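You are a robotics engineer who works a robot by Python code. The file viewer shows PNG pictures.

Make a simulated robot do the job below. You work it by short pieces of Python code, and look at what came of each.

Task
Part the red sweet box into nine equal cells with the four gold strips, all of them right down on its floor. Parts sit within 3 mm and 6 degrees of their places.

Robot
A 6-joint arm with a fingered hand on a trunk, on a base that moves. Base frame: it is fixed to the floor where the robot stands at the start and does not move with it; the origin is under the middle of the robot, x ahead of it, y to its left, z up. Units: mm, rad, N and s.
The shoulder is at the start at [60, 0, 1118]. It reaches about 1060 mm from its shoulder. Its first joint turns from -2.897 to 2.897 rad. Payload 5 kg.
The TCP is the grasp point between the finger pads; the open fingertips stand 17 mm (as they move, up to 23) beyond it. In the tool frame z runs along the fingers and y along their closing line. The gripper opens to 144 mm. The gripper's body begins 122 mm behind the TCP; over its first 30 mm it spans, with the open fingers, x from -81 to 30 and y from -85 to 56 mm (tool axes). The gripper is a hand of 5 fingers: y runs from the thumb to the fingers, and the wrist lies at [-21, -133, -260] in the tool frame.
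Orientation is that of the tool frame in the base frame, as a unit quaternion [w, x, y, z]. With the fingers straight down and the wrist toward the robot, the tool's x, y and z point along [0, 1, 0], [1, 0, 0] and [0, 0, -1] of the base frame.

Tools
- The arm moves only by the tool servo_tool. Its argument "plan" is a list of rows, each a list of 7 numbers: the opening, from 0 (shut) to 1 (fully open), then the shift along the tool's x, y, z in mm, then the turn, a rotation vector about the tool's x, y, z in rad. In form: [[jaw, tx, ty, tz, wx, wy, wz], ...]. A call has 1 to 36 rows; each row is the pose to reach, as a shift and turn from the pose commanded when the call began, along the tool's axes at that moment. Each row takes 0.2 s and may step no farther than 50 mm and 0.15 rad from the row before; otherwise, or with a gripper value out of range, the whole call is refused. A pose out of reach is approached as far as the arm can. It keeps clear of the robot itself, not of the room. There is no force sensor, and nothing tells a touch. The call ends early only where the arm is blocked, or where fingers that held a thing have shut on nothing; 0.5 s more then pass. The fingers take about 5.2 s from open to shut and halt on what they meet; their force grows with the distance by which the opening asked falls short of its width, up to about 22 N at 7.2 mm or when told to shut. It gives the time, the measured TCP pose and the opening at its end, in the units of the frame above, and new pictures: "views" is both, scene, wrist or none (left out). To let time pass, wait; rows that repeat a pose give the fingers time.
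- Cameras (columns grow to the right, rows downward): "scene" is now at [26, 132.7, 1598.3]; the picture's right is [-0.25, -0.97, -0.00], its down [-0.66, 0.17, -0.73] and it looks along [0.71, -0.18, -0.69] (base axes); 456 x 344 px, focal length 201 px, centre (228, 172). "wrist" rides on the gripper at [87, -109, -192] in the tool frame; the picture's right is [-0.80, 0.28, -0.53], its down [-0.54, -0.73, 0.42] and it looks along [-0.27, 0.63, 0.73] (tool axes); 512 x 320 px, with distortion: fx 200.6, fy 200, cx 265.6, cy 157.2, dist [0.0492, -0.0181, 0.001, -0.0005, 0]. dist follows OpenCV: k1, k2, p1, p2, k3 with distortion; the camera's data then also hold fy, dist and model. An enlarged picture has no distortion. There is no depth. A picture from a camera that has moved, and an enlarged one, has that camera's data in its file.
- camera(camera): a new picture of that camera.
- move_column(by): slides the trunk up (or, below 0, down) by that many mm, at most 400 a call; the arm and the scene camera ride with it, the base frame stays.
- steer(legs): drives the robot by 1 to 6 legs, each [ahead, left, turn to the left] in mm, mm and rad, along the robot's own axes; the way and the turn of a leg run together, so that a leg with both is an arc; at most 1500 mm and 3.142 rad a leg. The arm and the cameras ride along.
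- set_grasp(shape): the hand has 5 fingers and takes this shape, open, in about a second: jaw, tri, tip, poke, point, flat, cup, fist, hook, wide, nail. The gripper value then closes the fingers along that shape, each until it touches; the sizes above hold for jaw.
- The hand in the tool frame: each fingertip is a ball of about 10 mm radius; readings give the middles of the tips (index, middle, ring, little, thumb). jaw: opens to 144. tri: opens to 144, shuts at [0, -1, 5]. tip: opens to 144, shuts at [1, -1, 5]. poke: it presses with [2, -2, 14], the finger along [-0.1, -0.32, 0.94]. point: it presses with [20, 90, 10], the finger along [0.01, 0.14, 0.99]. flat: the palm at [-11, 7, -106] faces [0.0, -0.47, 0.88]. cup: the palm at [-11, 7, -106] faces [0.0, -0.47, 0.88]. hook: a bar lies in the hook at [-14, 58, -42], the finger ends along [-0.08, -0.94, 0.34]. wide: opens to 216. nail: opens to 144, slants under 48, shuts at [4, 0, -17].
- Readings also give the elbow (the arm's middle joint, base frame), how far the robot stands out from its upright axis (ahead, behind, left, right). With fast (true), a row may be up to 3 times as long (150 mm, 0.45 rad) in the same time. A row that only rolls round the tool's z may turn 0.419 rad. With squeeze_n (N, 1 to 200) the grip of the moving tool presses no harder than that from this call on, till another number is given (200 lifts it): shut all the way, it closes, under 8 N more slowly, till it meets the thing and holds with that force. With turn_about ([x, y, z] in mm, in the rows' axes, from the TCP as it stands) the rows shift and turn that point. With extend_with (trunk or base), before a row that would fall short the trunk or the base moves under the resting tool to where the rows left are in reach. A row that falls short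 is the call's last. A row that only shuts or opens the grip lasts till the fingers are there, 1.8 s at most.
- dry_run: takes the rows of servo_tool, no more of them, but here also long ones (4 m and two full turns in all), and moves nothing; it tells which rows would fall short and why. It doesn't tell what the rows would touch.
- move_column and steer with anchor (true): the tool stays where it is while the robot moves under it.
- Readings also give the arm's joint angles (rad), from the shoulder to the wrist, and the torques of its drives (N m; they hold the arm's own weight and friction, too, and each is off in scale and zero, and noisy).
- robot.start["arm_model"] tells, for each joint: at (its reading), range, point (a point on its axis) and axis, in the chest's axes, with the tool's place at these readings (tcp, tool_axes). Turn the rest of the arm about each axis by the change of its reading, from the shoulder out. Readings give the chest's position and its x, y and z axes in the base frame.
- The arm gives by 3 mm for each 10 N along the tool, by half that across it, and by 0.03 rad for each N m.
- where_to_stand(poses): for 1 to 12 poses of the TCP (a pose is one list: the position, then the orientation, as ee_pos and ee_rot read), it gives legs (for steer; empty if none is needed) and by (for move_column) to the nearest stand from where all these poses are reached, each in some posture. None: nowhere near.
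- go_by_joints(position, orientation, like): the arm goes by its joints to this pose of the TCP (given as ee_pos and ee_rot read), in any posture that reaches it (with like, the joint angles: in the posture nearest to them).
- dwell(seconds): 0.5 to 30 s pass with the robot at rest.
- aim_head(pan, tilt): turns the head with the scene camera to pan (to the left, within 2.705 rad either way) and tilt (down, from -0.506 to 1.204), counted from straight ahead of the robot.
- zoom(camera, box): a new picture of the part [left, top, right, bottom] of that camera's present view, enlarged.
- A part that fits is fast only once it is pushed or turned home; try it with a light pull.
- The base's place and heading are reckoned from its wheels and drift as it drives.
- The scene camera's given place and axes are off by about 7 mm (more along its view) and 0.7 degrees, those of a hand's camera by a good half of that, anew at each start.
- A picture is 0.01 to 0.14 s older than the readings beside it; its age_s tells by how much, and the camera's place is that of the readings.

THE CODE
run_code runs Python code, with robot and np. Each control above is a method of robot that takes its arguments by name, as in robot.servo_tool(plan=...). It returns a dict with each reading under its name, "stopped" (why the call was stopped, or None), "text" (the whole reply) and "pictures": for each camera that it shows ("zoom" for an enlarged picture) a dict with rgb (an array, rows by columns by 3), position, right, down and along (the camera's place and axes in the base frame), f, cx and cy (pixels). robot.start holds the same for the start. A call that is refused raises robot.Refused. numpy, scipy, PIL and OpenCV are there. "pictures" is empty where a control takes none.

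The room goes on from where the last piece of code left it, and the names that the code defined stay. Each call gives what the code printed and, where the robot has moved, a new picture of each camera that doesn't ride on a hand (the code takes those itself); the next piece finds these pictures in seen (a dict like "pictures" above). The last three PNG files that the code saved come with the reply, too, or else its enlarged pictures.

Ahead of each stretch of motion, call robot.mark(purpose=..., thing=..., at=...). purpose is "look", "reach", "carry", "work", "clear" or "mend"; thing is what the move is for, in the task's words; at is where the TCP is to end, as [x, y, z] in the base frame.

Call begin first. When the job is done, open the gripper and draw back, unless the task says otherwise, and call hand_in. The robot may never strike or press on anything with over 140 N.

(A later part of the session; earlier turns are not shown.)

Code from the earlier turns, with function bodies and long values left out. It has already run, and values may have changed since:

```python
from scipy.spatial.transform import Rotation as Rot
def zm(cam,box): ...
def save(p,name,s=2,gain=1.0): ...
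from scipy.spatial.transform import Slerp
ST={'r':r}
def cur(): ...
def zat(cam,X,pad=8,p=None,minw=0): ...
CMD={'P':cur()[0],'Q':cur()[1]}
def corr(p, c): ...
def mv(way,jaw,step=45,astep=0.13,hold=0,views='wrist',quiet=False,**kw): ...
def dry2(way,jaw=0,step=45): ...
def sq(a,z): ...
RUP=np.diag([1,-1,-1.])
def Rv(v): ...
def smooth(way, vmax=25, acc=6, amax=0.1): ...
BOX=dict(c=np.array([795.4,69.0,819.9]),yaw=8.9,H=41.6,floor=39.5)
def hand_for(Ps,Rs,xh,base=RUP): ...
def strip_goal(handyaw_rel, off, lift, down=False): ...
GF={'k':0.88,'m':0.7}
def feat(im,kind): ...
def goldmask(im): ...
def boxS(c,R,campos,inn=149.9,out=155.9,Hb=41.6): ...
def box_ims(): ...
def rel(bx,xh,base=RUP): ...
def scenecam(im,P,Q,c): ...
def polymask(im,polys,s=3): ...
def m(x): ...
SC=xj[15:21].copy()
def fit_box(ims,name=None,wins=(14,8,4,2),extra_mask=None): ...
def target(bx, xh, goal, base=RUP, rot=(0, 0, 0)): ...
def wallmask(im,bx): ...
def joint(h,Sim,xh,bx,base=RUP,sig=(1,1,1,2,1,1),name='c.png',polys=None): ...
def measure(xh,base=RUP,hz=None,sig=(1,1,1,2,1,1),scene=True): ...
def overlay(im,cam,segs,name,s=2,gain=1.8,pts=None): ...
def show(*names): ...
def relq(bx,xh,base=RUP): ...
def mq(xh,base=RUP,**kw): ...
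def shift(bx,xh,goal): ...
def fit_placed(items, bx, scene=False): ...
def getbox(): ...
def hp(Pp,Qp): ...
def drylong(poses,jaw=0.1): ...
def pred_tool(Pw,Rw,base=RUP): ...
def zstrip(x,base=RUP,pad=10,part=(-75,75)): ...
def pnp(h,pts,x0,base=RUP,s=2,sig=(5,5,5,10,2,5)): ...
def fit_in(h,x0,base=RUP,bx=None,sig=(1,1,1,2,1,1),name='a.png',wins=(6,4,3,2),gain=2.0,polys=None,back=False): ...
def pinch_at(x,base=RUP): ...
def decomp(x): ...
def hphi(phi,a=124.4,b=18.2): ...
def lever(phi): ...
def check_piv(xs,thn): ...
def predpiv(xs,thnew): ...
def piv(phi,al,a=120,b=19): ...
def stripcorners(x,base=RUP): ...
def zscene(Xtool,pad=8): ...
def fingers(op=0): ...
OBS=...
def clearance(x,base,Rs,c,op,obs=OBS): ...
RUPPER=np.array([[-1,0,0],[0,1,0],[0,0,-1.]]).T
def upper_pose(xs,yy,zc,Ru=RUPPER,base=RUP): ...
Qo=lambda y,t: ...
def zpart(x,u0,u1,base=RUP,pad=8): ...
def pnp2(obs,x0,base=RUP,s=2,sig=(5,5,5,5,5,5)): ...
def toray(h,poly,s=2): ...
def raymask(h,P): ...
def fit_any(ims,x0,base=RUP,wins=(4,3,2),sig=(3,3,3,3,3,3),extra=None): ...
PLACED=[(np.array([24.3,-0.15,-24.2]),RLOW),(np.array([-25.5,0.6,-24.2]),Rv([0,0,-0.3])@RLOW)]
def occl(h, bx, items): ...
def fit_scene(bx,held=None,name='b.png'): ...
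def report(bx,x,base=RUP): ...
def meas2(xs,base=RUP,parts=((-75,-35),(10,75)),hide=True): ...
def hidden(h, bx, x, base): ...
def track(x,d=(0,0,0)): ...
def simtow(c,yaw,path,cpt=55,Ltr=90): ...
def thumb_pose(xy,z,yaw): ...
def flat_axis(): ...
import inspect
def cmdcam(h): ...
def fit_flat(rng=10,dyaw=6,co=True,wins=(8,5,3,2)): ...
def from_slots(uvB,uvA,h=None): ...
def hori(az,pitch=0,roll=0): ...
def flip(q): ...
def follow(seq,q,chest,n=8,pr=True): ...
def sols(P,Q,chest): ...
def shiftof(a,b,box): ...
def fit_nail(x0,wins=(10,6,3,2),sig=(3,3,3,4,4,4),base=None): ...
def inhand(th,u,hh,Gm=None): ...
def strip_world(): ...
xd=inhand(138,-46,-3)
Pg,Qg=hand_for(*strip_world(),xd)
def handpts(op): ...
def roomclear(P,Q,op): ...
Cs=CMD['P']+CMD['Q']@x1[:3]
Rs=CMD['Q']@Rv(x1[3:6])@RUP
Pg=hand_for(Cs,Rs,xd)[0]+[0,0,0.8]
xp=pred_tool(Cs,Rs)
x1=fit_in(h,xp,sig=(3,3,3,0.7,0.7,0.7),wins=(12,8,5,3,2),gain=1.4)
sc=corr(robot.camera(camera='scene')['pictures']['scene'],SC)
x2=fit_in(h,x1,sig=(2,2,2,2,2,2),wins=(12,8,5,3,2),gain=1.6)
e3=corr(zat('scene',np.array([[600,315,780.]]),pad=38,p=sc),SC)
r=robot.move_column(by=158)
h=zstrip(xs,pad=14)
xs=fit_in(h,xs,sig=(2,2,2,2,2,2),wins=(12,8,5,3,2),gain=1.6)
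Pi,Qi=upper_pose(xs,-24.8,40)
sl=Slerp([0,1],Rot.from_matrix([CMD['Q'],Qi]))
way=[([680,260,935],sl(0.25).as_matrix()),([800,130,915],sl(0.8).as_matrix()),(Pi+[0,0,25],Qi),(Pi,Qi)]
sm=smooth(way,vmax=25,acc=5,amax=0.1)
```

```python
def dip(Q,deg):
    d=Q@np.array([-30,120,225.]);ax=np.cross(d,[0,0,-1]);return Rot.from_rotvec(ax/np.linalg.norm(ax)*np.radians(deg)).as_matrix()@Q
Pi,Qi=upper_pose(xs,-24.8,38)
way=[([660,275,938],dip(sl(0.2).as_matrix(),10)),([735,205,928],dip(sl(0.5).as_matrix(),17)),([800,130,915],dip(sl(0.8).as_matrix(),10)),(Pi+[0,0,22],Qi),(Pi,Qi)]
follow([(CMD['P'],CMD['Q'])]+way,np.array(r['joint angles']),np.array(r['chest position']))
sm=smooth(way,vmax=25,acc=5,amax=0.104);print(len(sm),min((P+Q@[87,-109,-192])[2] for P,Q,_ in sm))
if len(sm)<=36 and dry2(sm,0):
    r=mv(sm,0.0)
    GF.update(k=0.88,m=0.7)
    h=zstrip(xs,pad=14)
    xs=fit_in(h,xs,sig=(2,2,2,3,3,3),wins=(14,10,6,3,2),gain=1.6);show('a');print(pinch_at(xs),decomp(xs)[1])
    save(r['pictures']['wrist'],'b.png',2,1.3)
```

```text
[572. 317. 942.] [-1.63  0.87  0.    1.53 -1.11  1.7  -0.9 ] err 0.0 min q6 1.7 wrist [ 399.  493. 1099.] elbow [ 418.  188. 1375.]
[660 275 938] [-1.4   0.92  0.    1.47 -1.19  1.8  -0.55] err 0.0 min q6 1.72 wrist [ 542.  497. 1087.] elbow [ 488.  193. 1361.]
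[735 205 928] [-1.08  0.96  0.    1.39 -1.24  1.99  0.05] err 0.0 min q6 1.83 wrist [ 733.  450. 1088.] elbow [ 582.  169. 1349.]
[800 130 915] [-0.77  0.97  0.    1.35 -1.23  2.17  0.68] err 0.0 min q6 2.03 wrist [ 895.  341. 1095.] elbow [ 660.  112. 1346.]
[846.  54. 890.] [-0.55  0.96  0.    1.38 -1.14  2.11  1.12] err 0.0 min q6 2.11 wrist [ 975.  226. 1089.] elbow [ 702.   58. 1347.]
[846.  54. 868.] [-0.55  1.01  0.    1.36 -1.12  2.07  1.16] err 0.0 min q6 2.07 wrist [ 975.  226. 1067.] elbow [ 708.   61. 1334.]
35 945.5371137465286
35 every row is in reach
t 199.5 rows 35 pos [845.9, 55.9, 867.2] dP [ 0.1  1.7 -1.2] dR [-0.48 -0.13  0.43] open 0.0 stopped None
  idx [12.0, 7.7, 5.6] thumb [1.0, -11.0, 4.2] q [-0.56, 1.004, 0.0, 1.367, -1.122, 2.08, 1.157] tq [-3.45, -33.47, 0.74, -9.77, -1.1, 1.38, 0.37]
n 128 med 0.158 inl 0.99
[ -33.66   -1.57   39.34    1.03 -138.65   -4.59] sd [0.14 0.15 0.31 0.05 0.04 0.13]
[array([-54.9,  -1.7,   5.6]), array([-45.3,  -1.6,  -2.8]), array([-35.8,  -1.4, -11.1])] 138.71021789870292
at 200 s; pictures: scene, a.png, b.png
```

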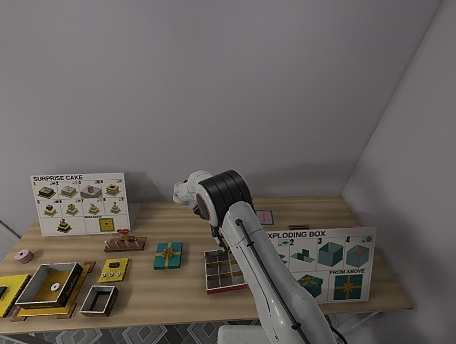

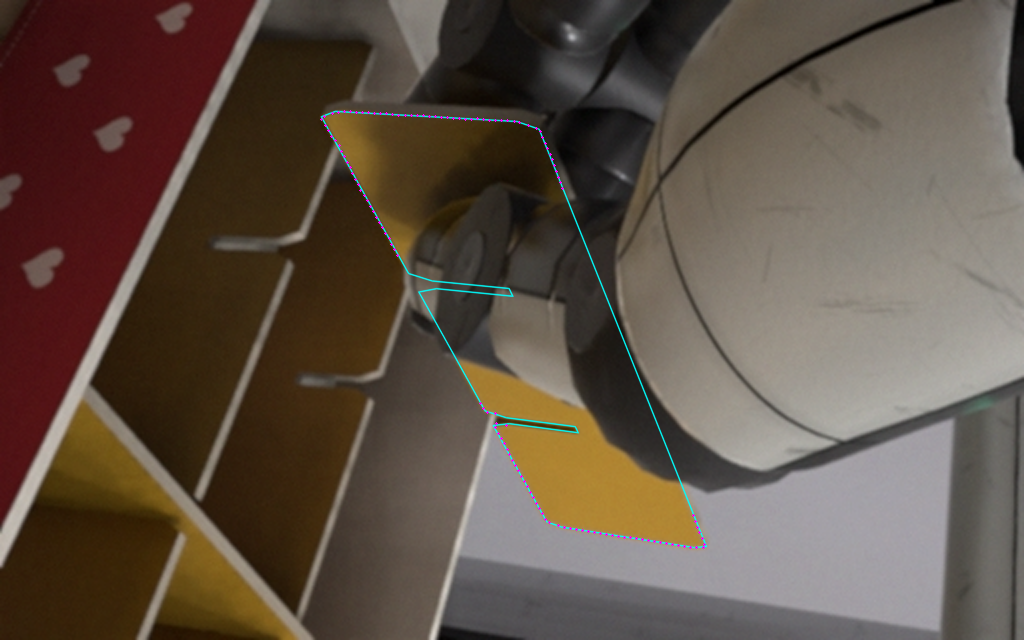

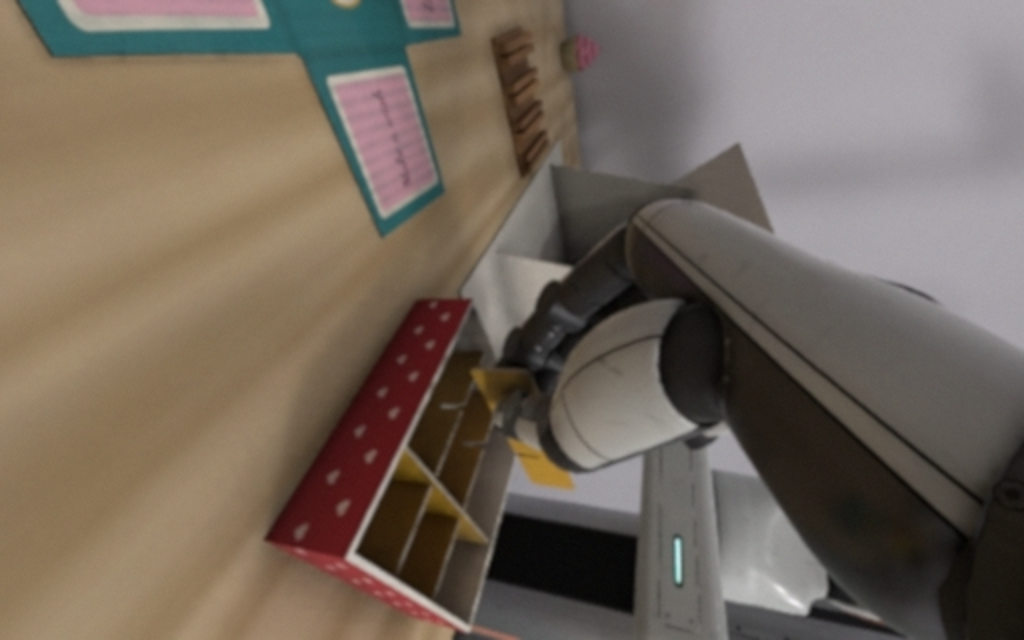

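```python
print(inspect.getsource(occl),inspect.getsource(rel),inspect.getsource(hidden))
if len(PLACED)==2:
    PLACED.append((np.array([-0.5,25.2,-24.2]),RUPPER));OBS.append(([-75,24,-42],[75,26.4,-6]))
xs,bx=meas2(xs);show('a','c','b')
print(CMD['P']+CMD['Q']@bx[0],BOX['c'])
```

```text
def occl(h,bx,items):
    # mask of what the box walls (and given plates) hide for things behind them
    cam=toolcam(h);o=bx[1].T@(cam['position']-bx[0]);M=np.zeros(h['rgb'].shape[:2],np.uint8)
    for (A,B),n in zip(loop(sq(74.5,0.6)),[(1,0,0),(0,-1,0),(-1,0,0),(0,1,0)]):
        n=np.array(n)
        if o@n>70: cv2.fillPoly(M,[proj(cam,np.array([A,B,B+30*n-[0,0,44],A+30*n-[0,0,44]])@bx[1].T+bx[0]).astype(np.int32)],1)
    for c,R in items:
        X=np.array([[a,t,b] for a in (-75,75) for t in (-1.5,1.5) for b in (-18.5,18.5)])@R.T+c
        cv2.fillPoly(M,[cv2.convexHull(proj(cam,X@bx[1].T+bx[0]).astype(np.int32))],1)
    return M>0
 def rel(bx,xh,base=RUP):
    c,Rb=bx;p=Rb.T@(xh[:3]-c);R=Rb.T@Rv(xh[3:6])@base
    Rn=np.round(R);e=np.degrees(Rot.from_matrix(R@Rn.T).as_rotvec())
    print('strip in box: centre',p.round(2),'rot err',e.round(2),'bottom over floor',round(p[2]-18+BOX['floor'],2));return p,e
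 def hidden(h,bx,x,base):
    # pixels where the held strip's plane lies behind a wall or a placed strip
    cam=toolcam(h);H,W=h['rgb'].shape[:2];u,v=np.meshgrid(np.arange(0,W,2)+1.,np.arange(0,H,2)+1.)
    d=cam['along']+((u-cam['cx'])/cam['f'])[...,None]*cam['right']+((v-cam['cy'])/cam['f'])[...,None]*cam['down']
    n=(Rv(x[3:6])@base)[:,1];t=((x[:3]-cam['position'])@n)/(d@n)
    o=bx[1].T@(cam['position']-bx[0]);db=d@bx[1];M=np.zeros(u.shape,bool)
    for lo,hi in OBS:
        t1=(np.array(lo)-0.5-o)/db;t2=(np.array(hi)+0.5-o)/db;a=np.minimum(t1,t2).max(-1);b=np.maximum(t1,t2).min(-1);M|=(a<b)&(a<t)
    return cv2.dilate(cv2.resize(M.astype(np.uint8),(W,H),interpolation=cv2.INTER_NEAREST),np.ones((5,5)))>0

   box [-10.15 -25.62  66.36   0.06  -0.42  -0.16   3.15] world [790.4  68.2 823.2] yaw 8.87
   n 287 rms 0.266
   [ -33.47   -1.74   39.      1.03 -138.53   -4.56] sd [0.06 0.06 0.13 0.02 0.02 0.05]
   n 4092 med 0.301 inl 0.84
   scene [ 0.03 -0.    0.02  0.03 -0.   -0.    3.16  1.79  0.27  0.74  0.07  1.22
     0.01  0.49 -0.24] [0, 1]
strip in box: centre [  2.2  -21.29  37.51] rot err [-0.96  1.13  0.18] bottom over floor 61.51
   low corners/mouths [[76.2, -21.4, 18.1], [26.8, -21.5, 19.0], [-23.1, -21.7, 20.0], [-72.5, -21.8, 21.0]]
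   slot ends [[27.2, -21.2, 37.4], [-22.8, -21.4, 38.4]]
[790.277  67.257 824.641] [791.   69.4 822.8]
at 200 s; pictures: a.png, c.png, b.png
```

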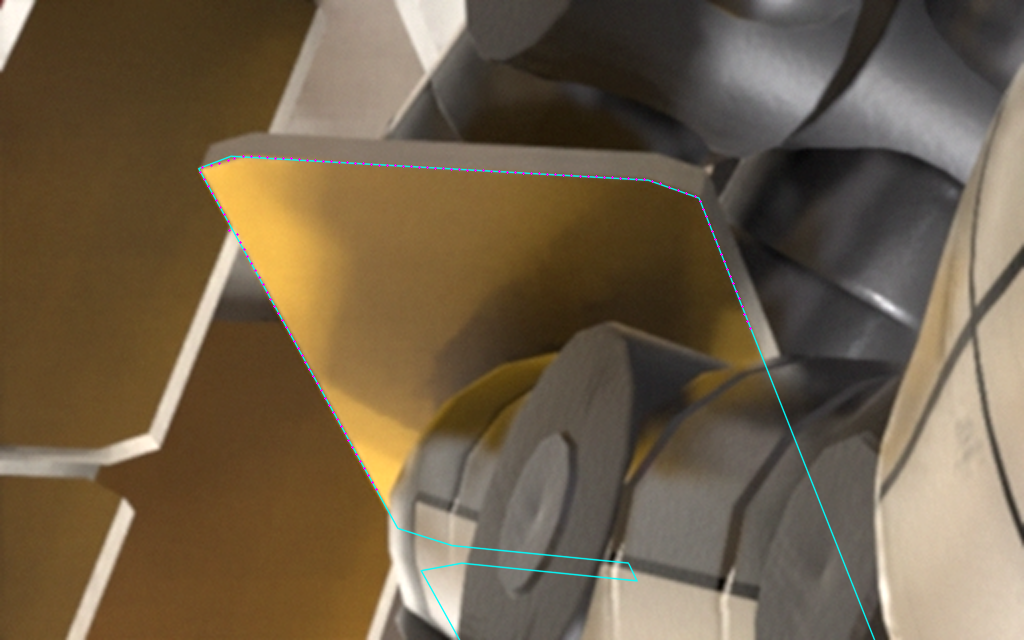

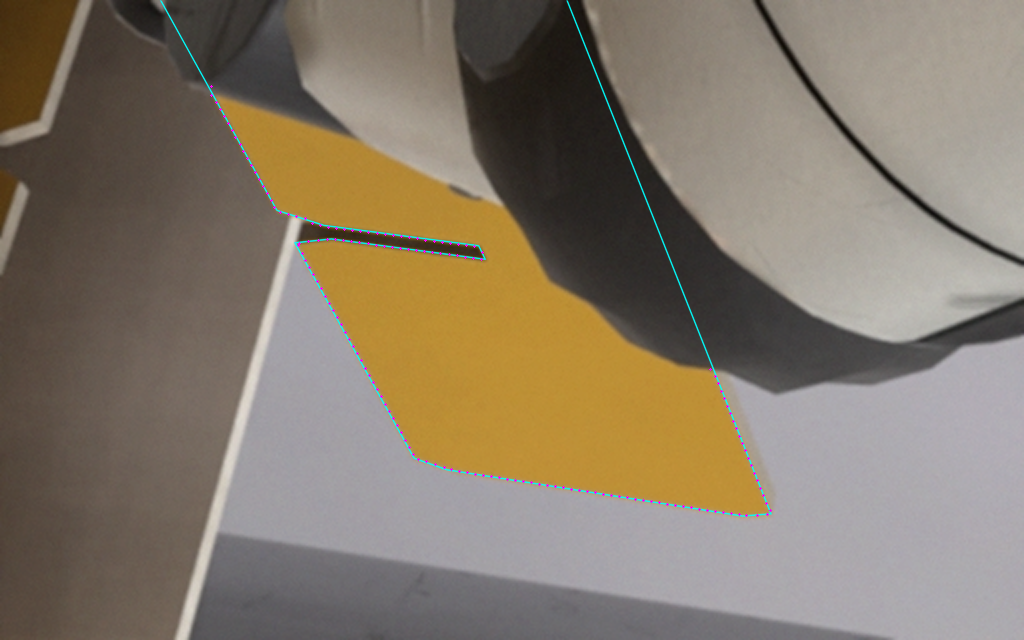

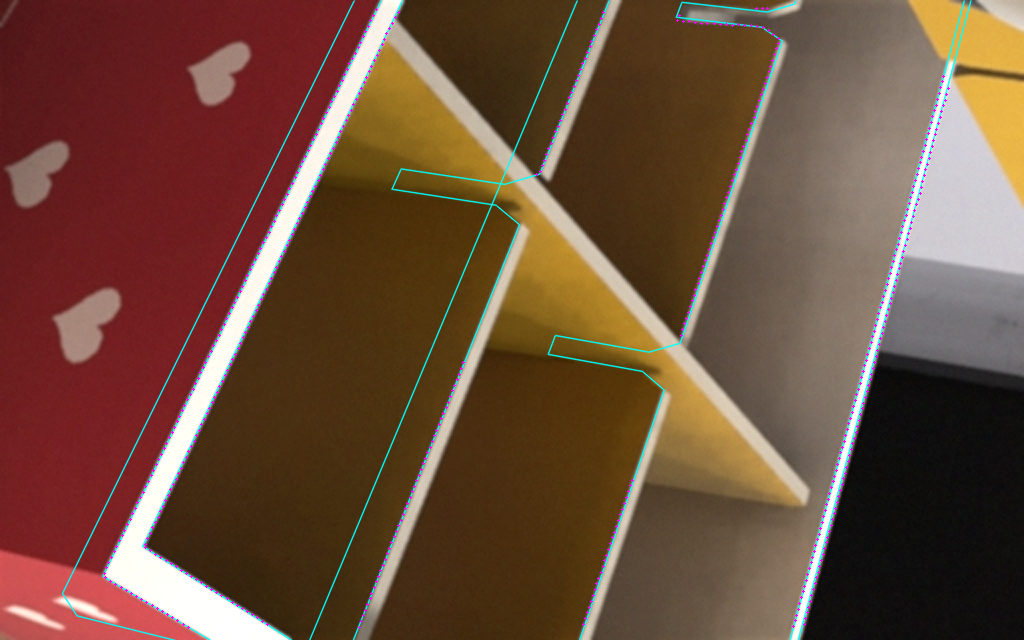

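```python
for ry in (0,-1.5,-3):
    print(ry,[(zc,clearance(xs,RUP,Rv([0,ry,0])@RUPPER,np.array([0.3,-24.7,zc]),0),clearance(xs,RUP,Rv([0,ry,0])@RUPPER,np.array([0.3,-24.7,zc]),0.9)[0]) for zc in (2,-2,-5,-8)])
PLACED[0]=(np.array([25.6,0.1,-24.2]),PLACED[0][1]);PLACED[1]=(np.array([-24.4,0.6,-24.2]),PLACED[0][1])
robot.mark(purpose='carry',thing='fourth gold strip',at=[float(v) for v in target(bx,xs,[0.3,-24.65,-3],rot=(0,-2,-0.3))[0]])
P,Q=target(bx,xs,[0.3,-24.65,21.5],rot=(0,-2,-0.3))
r=mv(smooth([(P,Q)],vmax=7,acc=3),0.0)
xs,bx=meas2(xs);show('a','c','b')
```

```text
0 [(2, (np.float64(0.8), 0, 0), np.float64(1.0)), (-2, (np.float64(-2.1), 0, 0), np.float64(-2.1)), (-5, (np.float64(-4.6), 0, 0), np.float64(-4.4)), (-8, (np.float64(-6.4), 0, 0), np.float64(-6.4))]
-1.5 [(2, (np.float64(2.2), 0, 0), np.float64(2.3)), (-2, (np.float64(-0.8), 0, 0), np.float64(-0.6)), (-5, (np.float64(-2.9), 0, 0), np.float64(-2.8)), (-8, (np.float64(-5.1), 0, 0), np.float64(-5.1))]
-3 [(2, (np.float64(3.6), 0, 0), np.float64(3.8)), (-2, (np.float64(0.8), 0, 0), np.float64(0.9)), (-5, (np.float64(-1.4), 0, 0), np.float64(-1.3)), (-8, (np.float64(-3.7), 0, 0), np.float64(-3.5))]
t 200.6 rows 4 pos [846.3, 52.4, 854.2] dP [ 2.2  2.2 -0.9] dR [-0.22  0.18  0.2 ] open 0.0 stopped None
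  idx [12.0, 7.7, 5.6] thumb [1.0, -11.0, 4.2] q [-0.553, 0.983, 0.0, 1.419, -1.052, 1.962, 1.262] tq [-3.22, -33.42, 1.26, -9.24, -1.15, 1.52, 0.32]
   box [-22.18 -26.65  54.85   0.14  -0.2   -0.2    3.14] world [790.7  68.1 824.6] yaw 8.84
   n 284 rms 0.22
   [ -33.47   -1.71   39.05    1.01 -138.53   -4.59] sd [0.06 0.06 0.13 0.02 0.01 0.05]
   n 3754 med 0.294 inl 0.93
   scene [-0.05  0.    0.19  0.03  0.01 -0.01  3.15  0.71  0.05  0.33  0.04  0.81
     0.18  0.33 -0.1 ] [0, 1]
strip in box: centre [  2.07 -23.9   20.7 ] rot err [ 0.24 -1.97 -0.49] bottom over floor 44.7
   low corners/mouths [[77.0, -24.5, 5.3], [27.7, -24.0, 3.6], [-22.3, -23.6, 1.9], [-71.7, -23.2, 0.2]]
   slot ends [[27.0, -24.1, 22.0], [-22.9, -23.7, 20.2]]
at 201 s; pictures: scene, a.png, c.png, b.png
```

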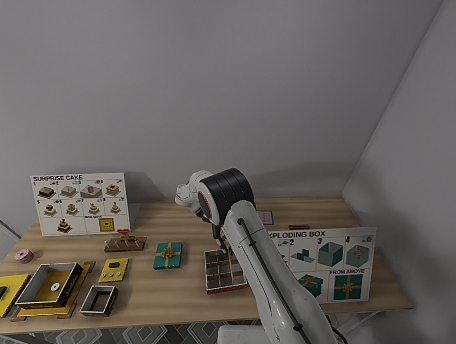

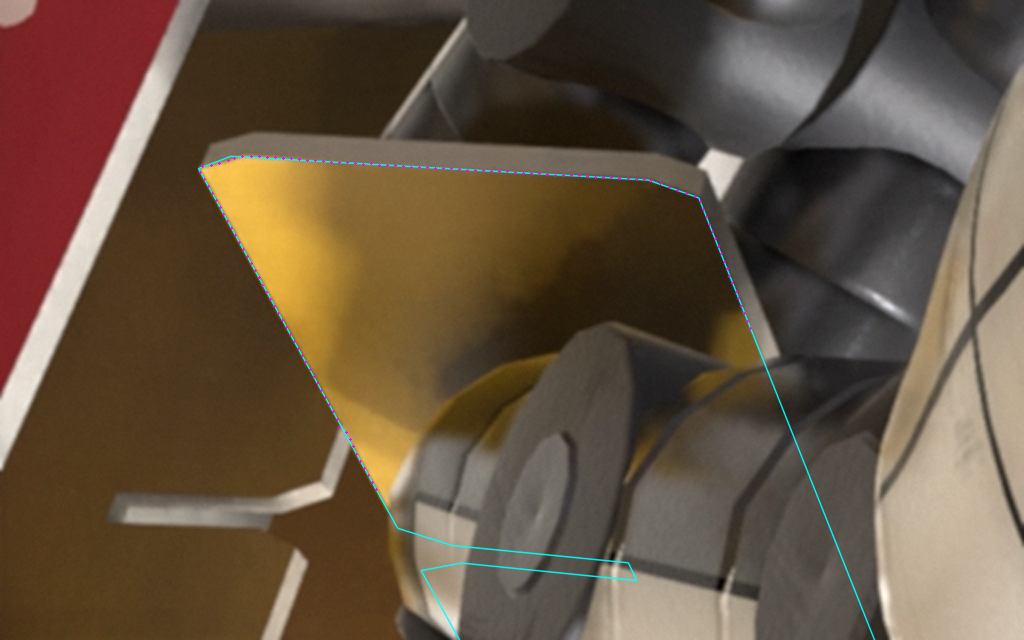

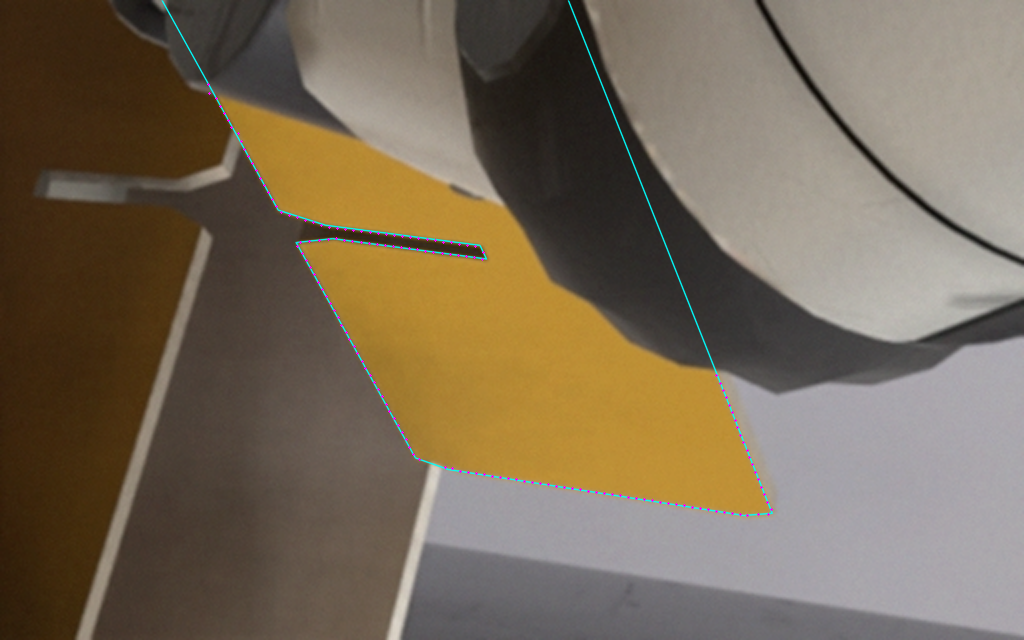

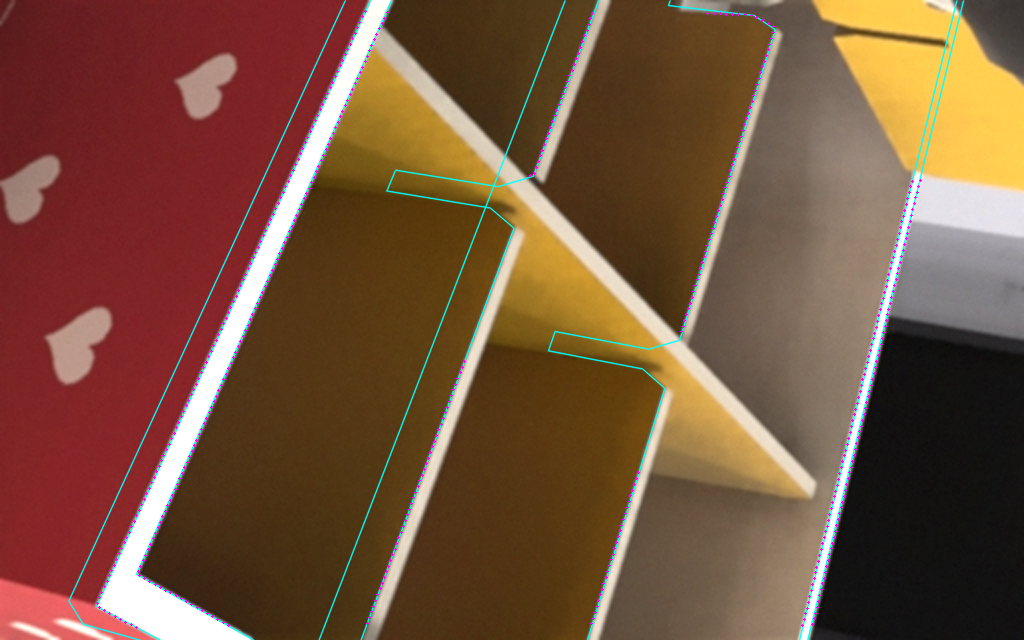

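```python
r=mv([shift(bx,xs,[0.0,-24.4,20]),shift(bx,xs,[-0.2,-24.5,17.5]),shift(bx,xs,[-0.2,-24.5,13.5])],0.0)
xs,bx=meas2(xs);show('a','c')
sc=corr(robot.camera(camera='scene')['pictures']['scene'],SC);e3=corr(zat('scene',np.array([[790,68,810.]]),pad=24,p=sc),SC);save(e3,'b.png',2.4,1.3)
```

```text
t 202.1 rows 3 pos [843.2, 52.0, 846.6] dP [ 1.2  2.7 -1.3] dR [-0.19  0.22  0.31] open 0.0 stopped None
  idx [12.0, 7.7, 5.6] thumb [1.0, -11.0, 4.2] q [-0.557, 0.986, 0.0, 1.429, -1.042, 1.943, 1.279] tq [-3.3, -32.47, 0.92, -8.84, -1.12, 1.63, 0.34]
   box [-22.92 -26.16  45.15   0.09  -0.52  -0.33   3.1 ] world [793.1  68.5 825. ] yaw 8.71
   n 262 rms 0.207
   [ -33.49   -1.66   39.14    1.07 -138.52   -4.49] sd [0.06 0.06 0.13 0.02 0.01 0.06]
   n 3695 med 0.284 inl 0.91
   scene [-1.37  0.12  3.51  0.07  0.42 -0.07  3.15  0.6   0.1   0.27  0.15  0.58
     0.18  0.25  0.03] [0, 1]
strip in box: centre [ -0.36 -23.72  14.38] rot err [ 0.21 -2.03 -0.2 ] bottom over floor 38.38
   low corners/mouths [[74.6, -23.9, -1.0], [25.3, -23.7, -2.7], [-24.7, -23.6, -4.5], [-74.1, -23.4, -6.2]]
   slot ends [[24.6, -23.8, 15.7], [-25.4, -23.6, 13.9]]
at 202 s; pictures: scene, a.png, c.png, b.png
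```

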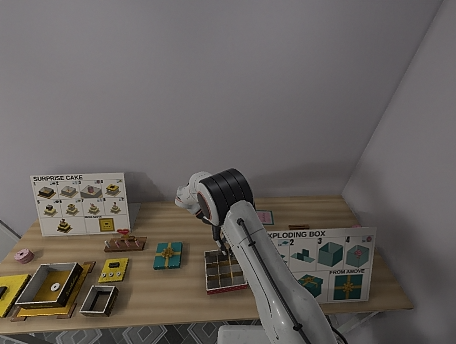

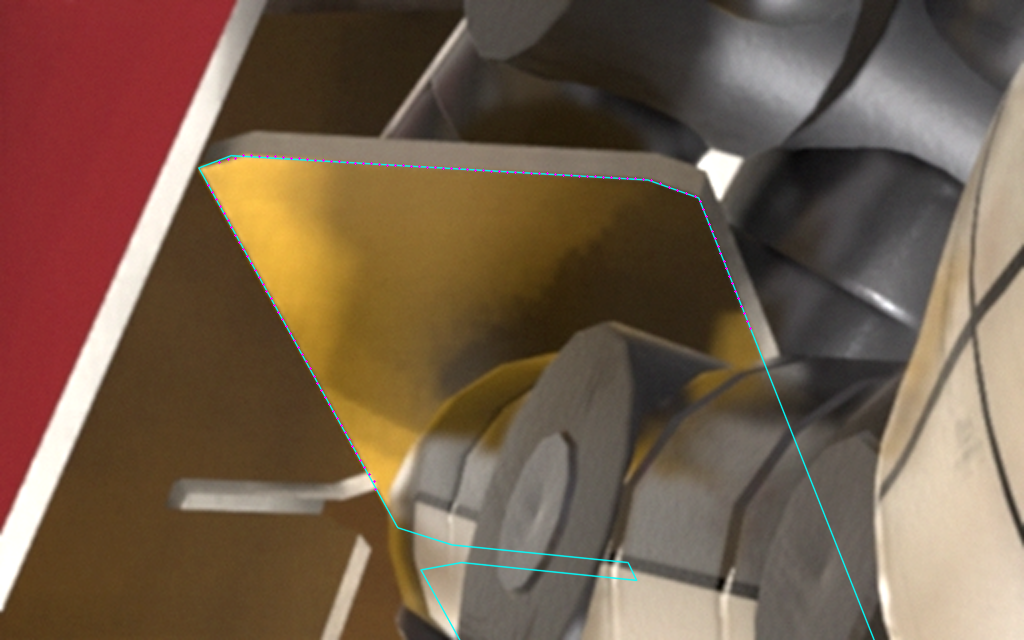

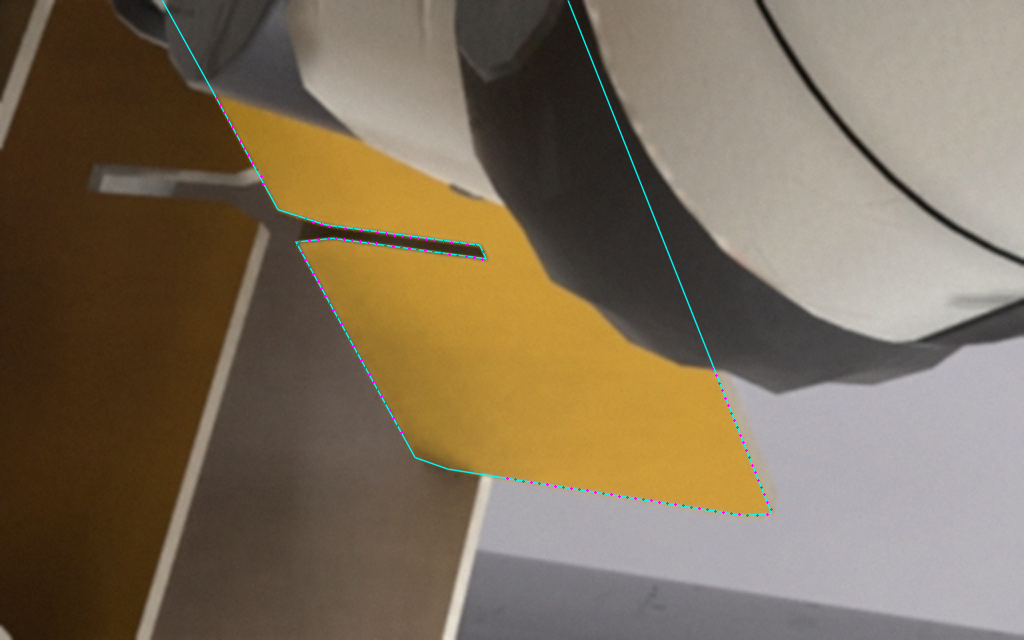

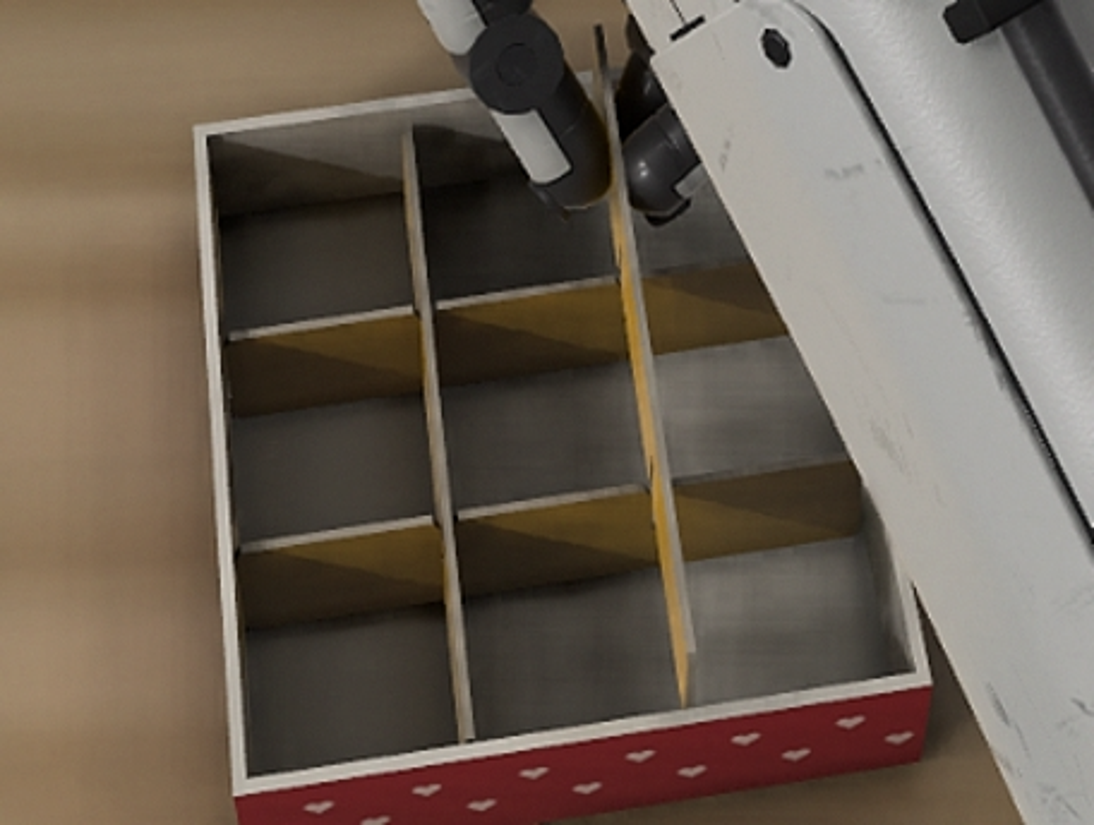

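```python
robot.mark(purpose='carry',thing='fourth gold strip',at=[float(v) for v in shift(bx,xs,[0,-24.6,1])[0]])
r=mv([shift(bx,xs,[-0.1,-24.7,12.5]),shift(bx,xs,[-0.05,-24.7,9.5]),shift(bx,xs,[-0.05,-24.7,6.5])],0.0)
xs,bx=meas2(xs);show('a','c')
e3=corr(zat('scene',np.array([[790,68,810.]]),pad=24,p=sc),SC);save(e3,'b.png',2.4,1.3)
```

```text
t 203.0 rows 3 pos [843.1, 49.8, 838.3] dP [ 0.6  1.4 -1.7] dR [-0.23  0.21  0.2 ] open 0.0 stopped None
  idx [12.0, 7.7, 5.6] thumb [1.0, -11.0, 4.2] q [-0.553, 1.004, 0.0, 1.424, -1.037, 1.929, 1.288] tq [-3.0, -32.75, 1.28, -9.72, -1.01, 1.51, 0.39]
   box [-28.   -27.38  39.53   0.09  -0.52  -0.5    3.09] world [792.4  67.8 824.2] yaw 8.54
   n 199 rms 0.18
   [ -34.     -1.68   39.01    1.37 -139.21   -4.64] sd [0.08 0.08 0.17 0.02 0.02 0.07]
   n 3459 med 0.283 inl 0.92
   scene [-1.59  0.11  3.74  0.06  0.43 -0.08  3.15  0.53 -0.    0.19  0.18  0.16
     0.13  0.08  0.14] [0, 1]
strip in box: centre [  0.08 -25.27   7.35] rot err [ 0.18 -1.36 -0.4 ] bottom over floor 31.35
   low corners/mouths [[74.9, -25.7, -8.9], [25.5, -25.4, -10.0], [-24.5, -25.0, -11.2], [-73.9, -24.7, -12.4]]
   slot ends [[25.1, -25.4, 8.3], [-24.9, -25.1, 7.2]]
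at 203 s; pictures: scene, a.png, c.png, b.png
```

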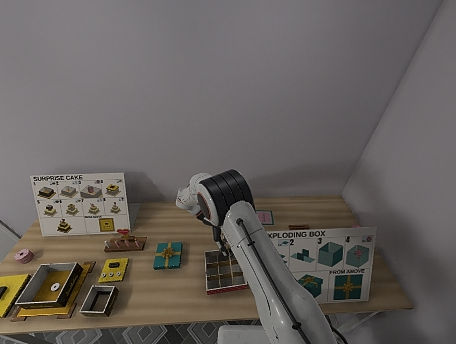

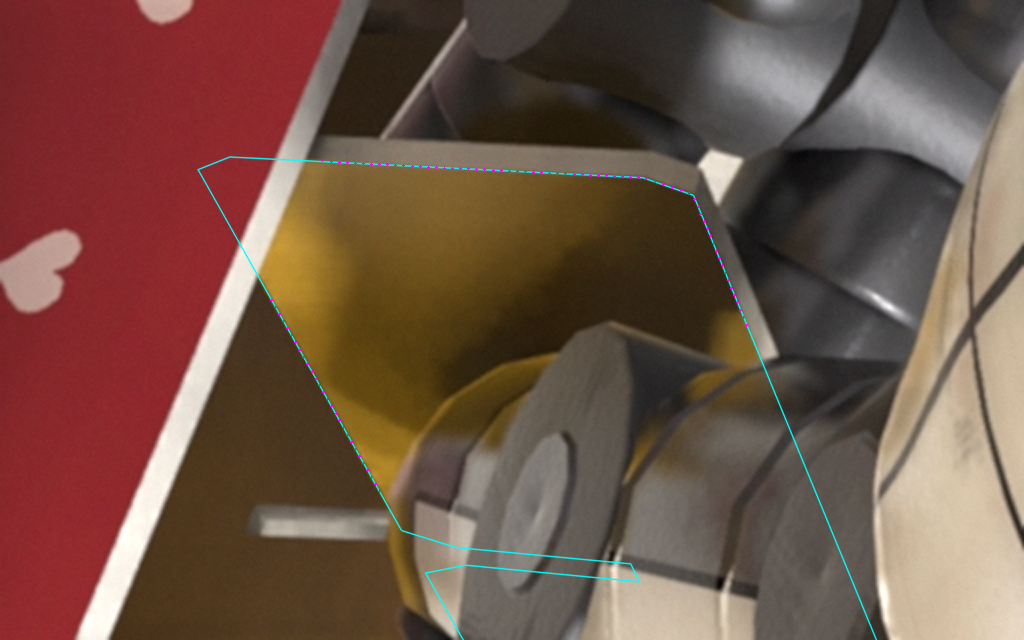

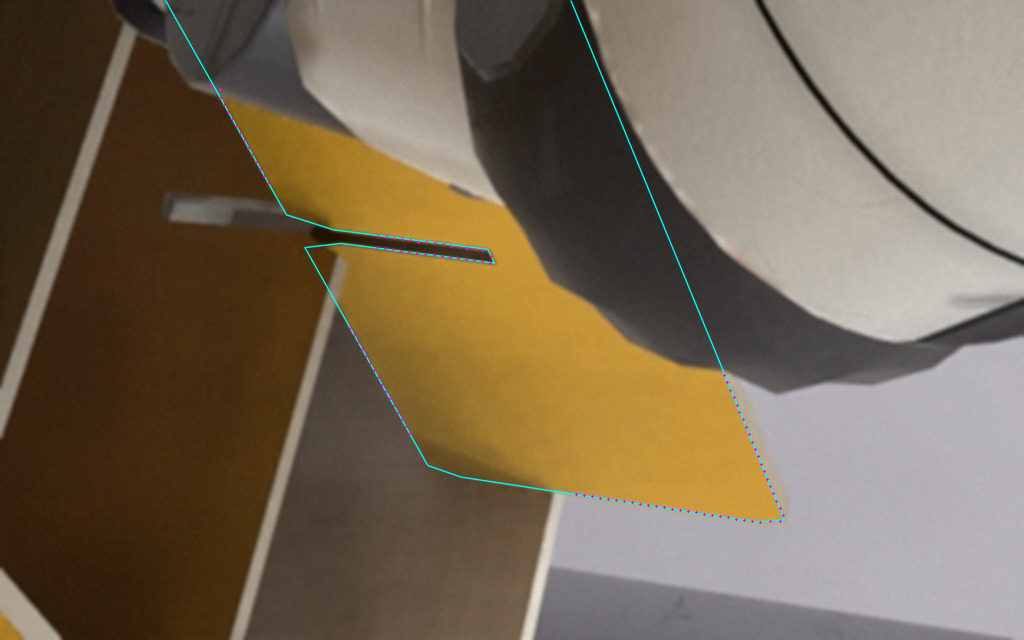

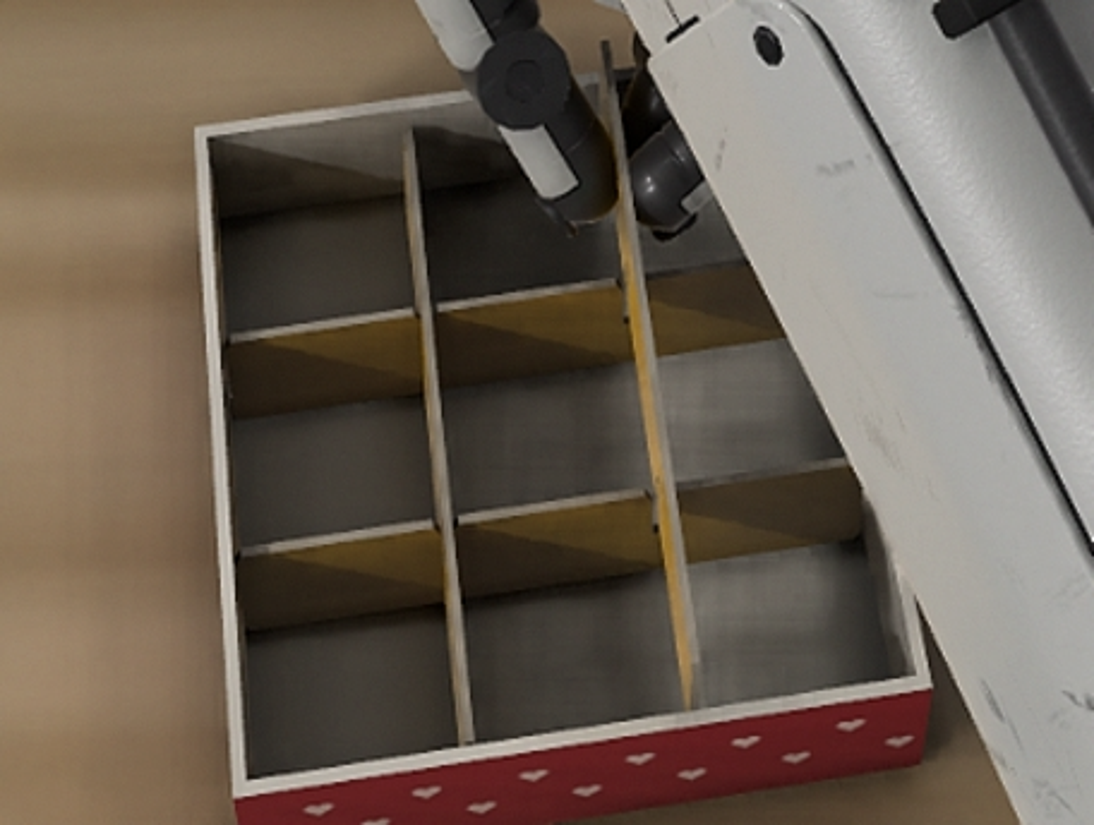

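```python
r=mv([shift(bx,xs,[0.3,-25.0,4.5]),shift(bx,xs,[0.35,-24.9,2.0])],0.0)
xs,bx=meas2(xs);show('a','c')
p_,e_=rel(bx,xs);Rs_=bx[1].T@Rv(xs[3:6])@RUP;print(clearance(xs,RUP,Rs_,p_,0),clearance(xs,RUP,Rs_,p_,0.9))
e3=corr(zat('scene',np.array([[790,68,810.]]),pad=24,p=sc),SC);save(e3,'b.png',2.4,1.3)
```

```text
t 203.7 rows 2 pos [844.0, 50.1, 834.0] dP [ 1.3  1.3 -0.7] dR [-0.19  0.22  0.31] open 0.0 stopped None
  idx [12.0, 7.7, 5.6] thumb [1.0, -11.0, 4.2] q [-0.553, 1.014, 0.0, 1.417, -1.035, 1.922, 1.293] tq [-2.62, -32.67, 1.07, -9.72, -1.08, 1.66, 0.29]
   box [-32.14 -27.26  35.89   0.13  -0.45  -0.43   3.09] world [792.3  68.  825.4] yaw 8.61
   n 140 rms 0.152
   [ -33.91   -1.54   39.53    1.36 -138.79   -4.61] sd [0.11 0.11 0.23 0.02 0.02 0.1 ]
   n 3151 med 0.277 inl 0.94
   scene [-1.83  0.12  3.98  0.05  0.45 -0.08  3.15 -0.34 -0.13 -0.12  0.29 -0.03
     0.1   0.01  0.18] [0, 1]
strip in box: centre [  1.07 -25.53   1.49] rot err [ 0.2  -1.86 -0.34] bottom over floor 25.49
   low corners/mouths [[76.0, -25.9, -14.1], [26.6, -25.6, -15.7], [-23.3, -25.3, -17.3], [-72.7, -25.0, -18.9]]
   slot ends [[26.0, -25.7, 2.7], [-23.9, -25.4, 1.1]]
strip in box: centre [  1.07 -25.53   1.49] rot err [ 0.2  -1.86 -0.34] bottom over floor 25.49
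(np.float64(1.5), 0, 0) (np.float64(1.6), 0, 0)
at 204 s; pictures: scene, a.png, c.png, b.png
```

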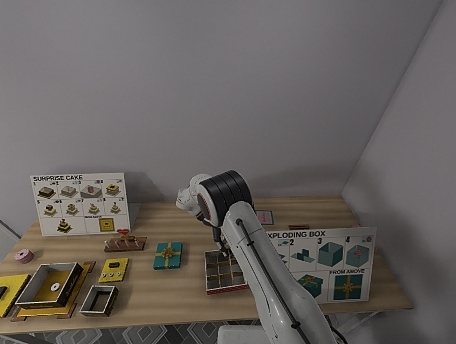

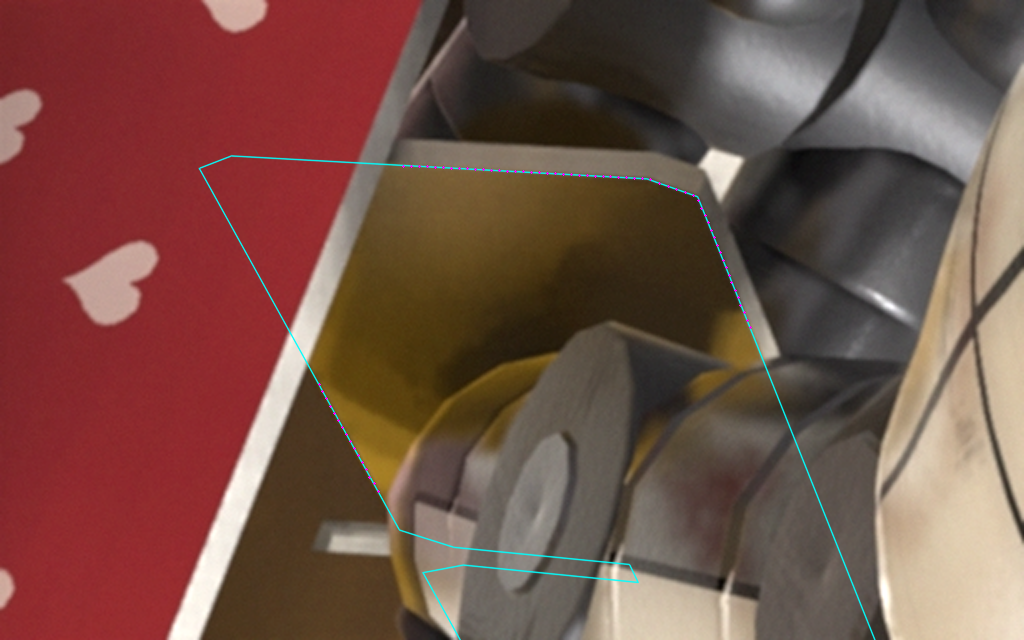

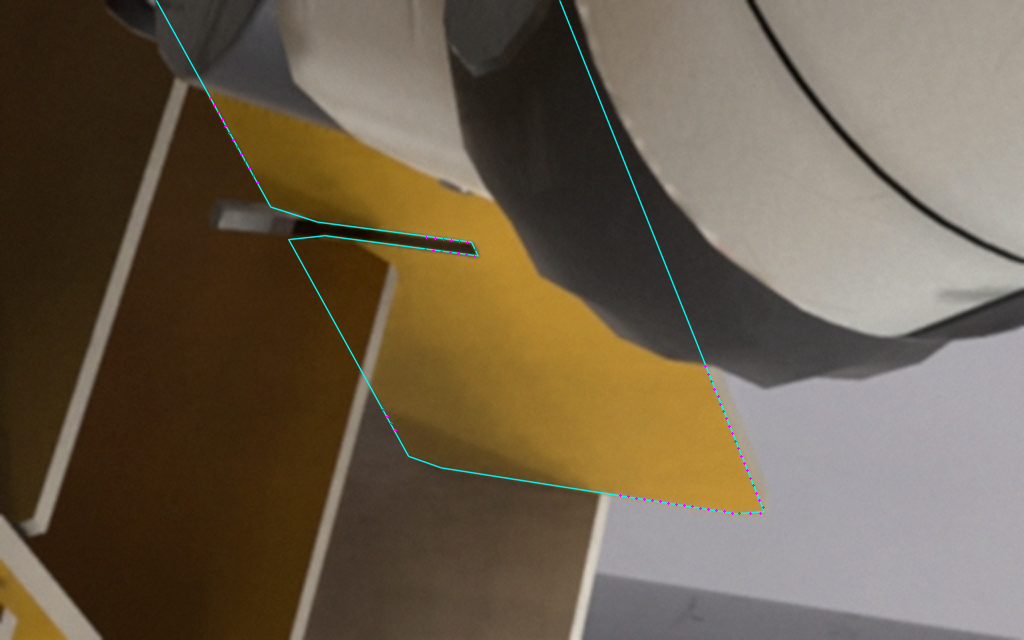

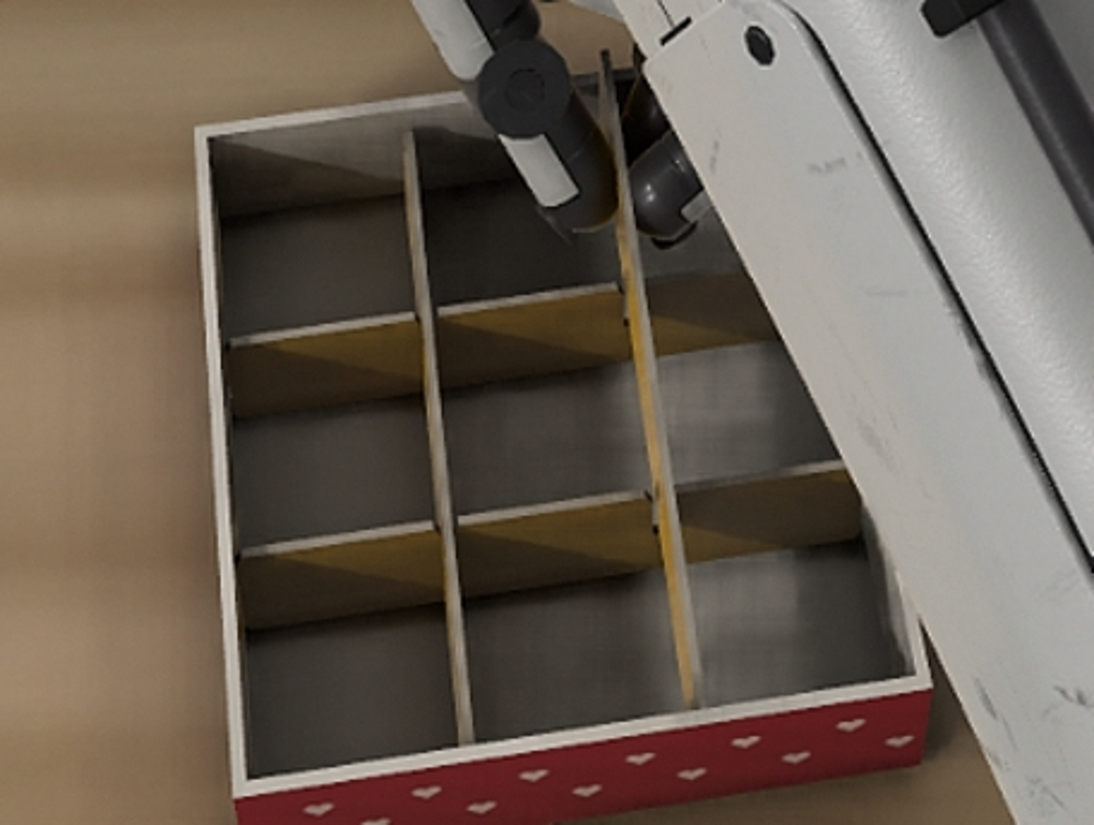

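```python
robot.mark(purpose='clear',thing='fourth gold strip',at=[float(v) for v in CMD['P']+[0,0,35]])
r=mv([(CMD['P'],CMD['Q'])],0.09)
save(r['pictures']['wrist'],'a.png',2,1.4)
e3=corr(zat('scene',np.array([[790,68,810.]]),pad=24,p=sc),SC);save(e3,'b.png',2.4,1.3)
save(zm('wrist',[170,170,290,290]),'c.png',2,1.7)
```

```text
t 205.2 rows 1 pos [843.9, 50.0, 834.1] dP [ 1.2  1.2 -0.6] dR [-0.19  0.22  0.31] open 13.1 stopped None
  idx [11.8, 15.8, 5.7] thumb [-0.9, -17.9, 3.9] q [-0.553, 1.014, 0.0, 1.419, -1.033, 1.92, 1.293] tq [-3.03, -32.35, 0.62, -9.47, -1.21, 1.68, 0.3]
at 205 s; pictures: scene, a.png, b.png, c.png
```

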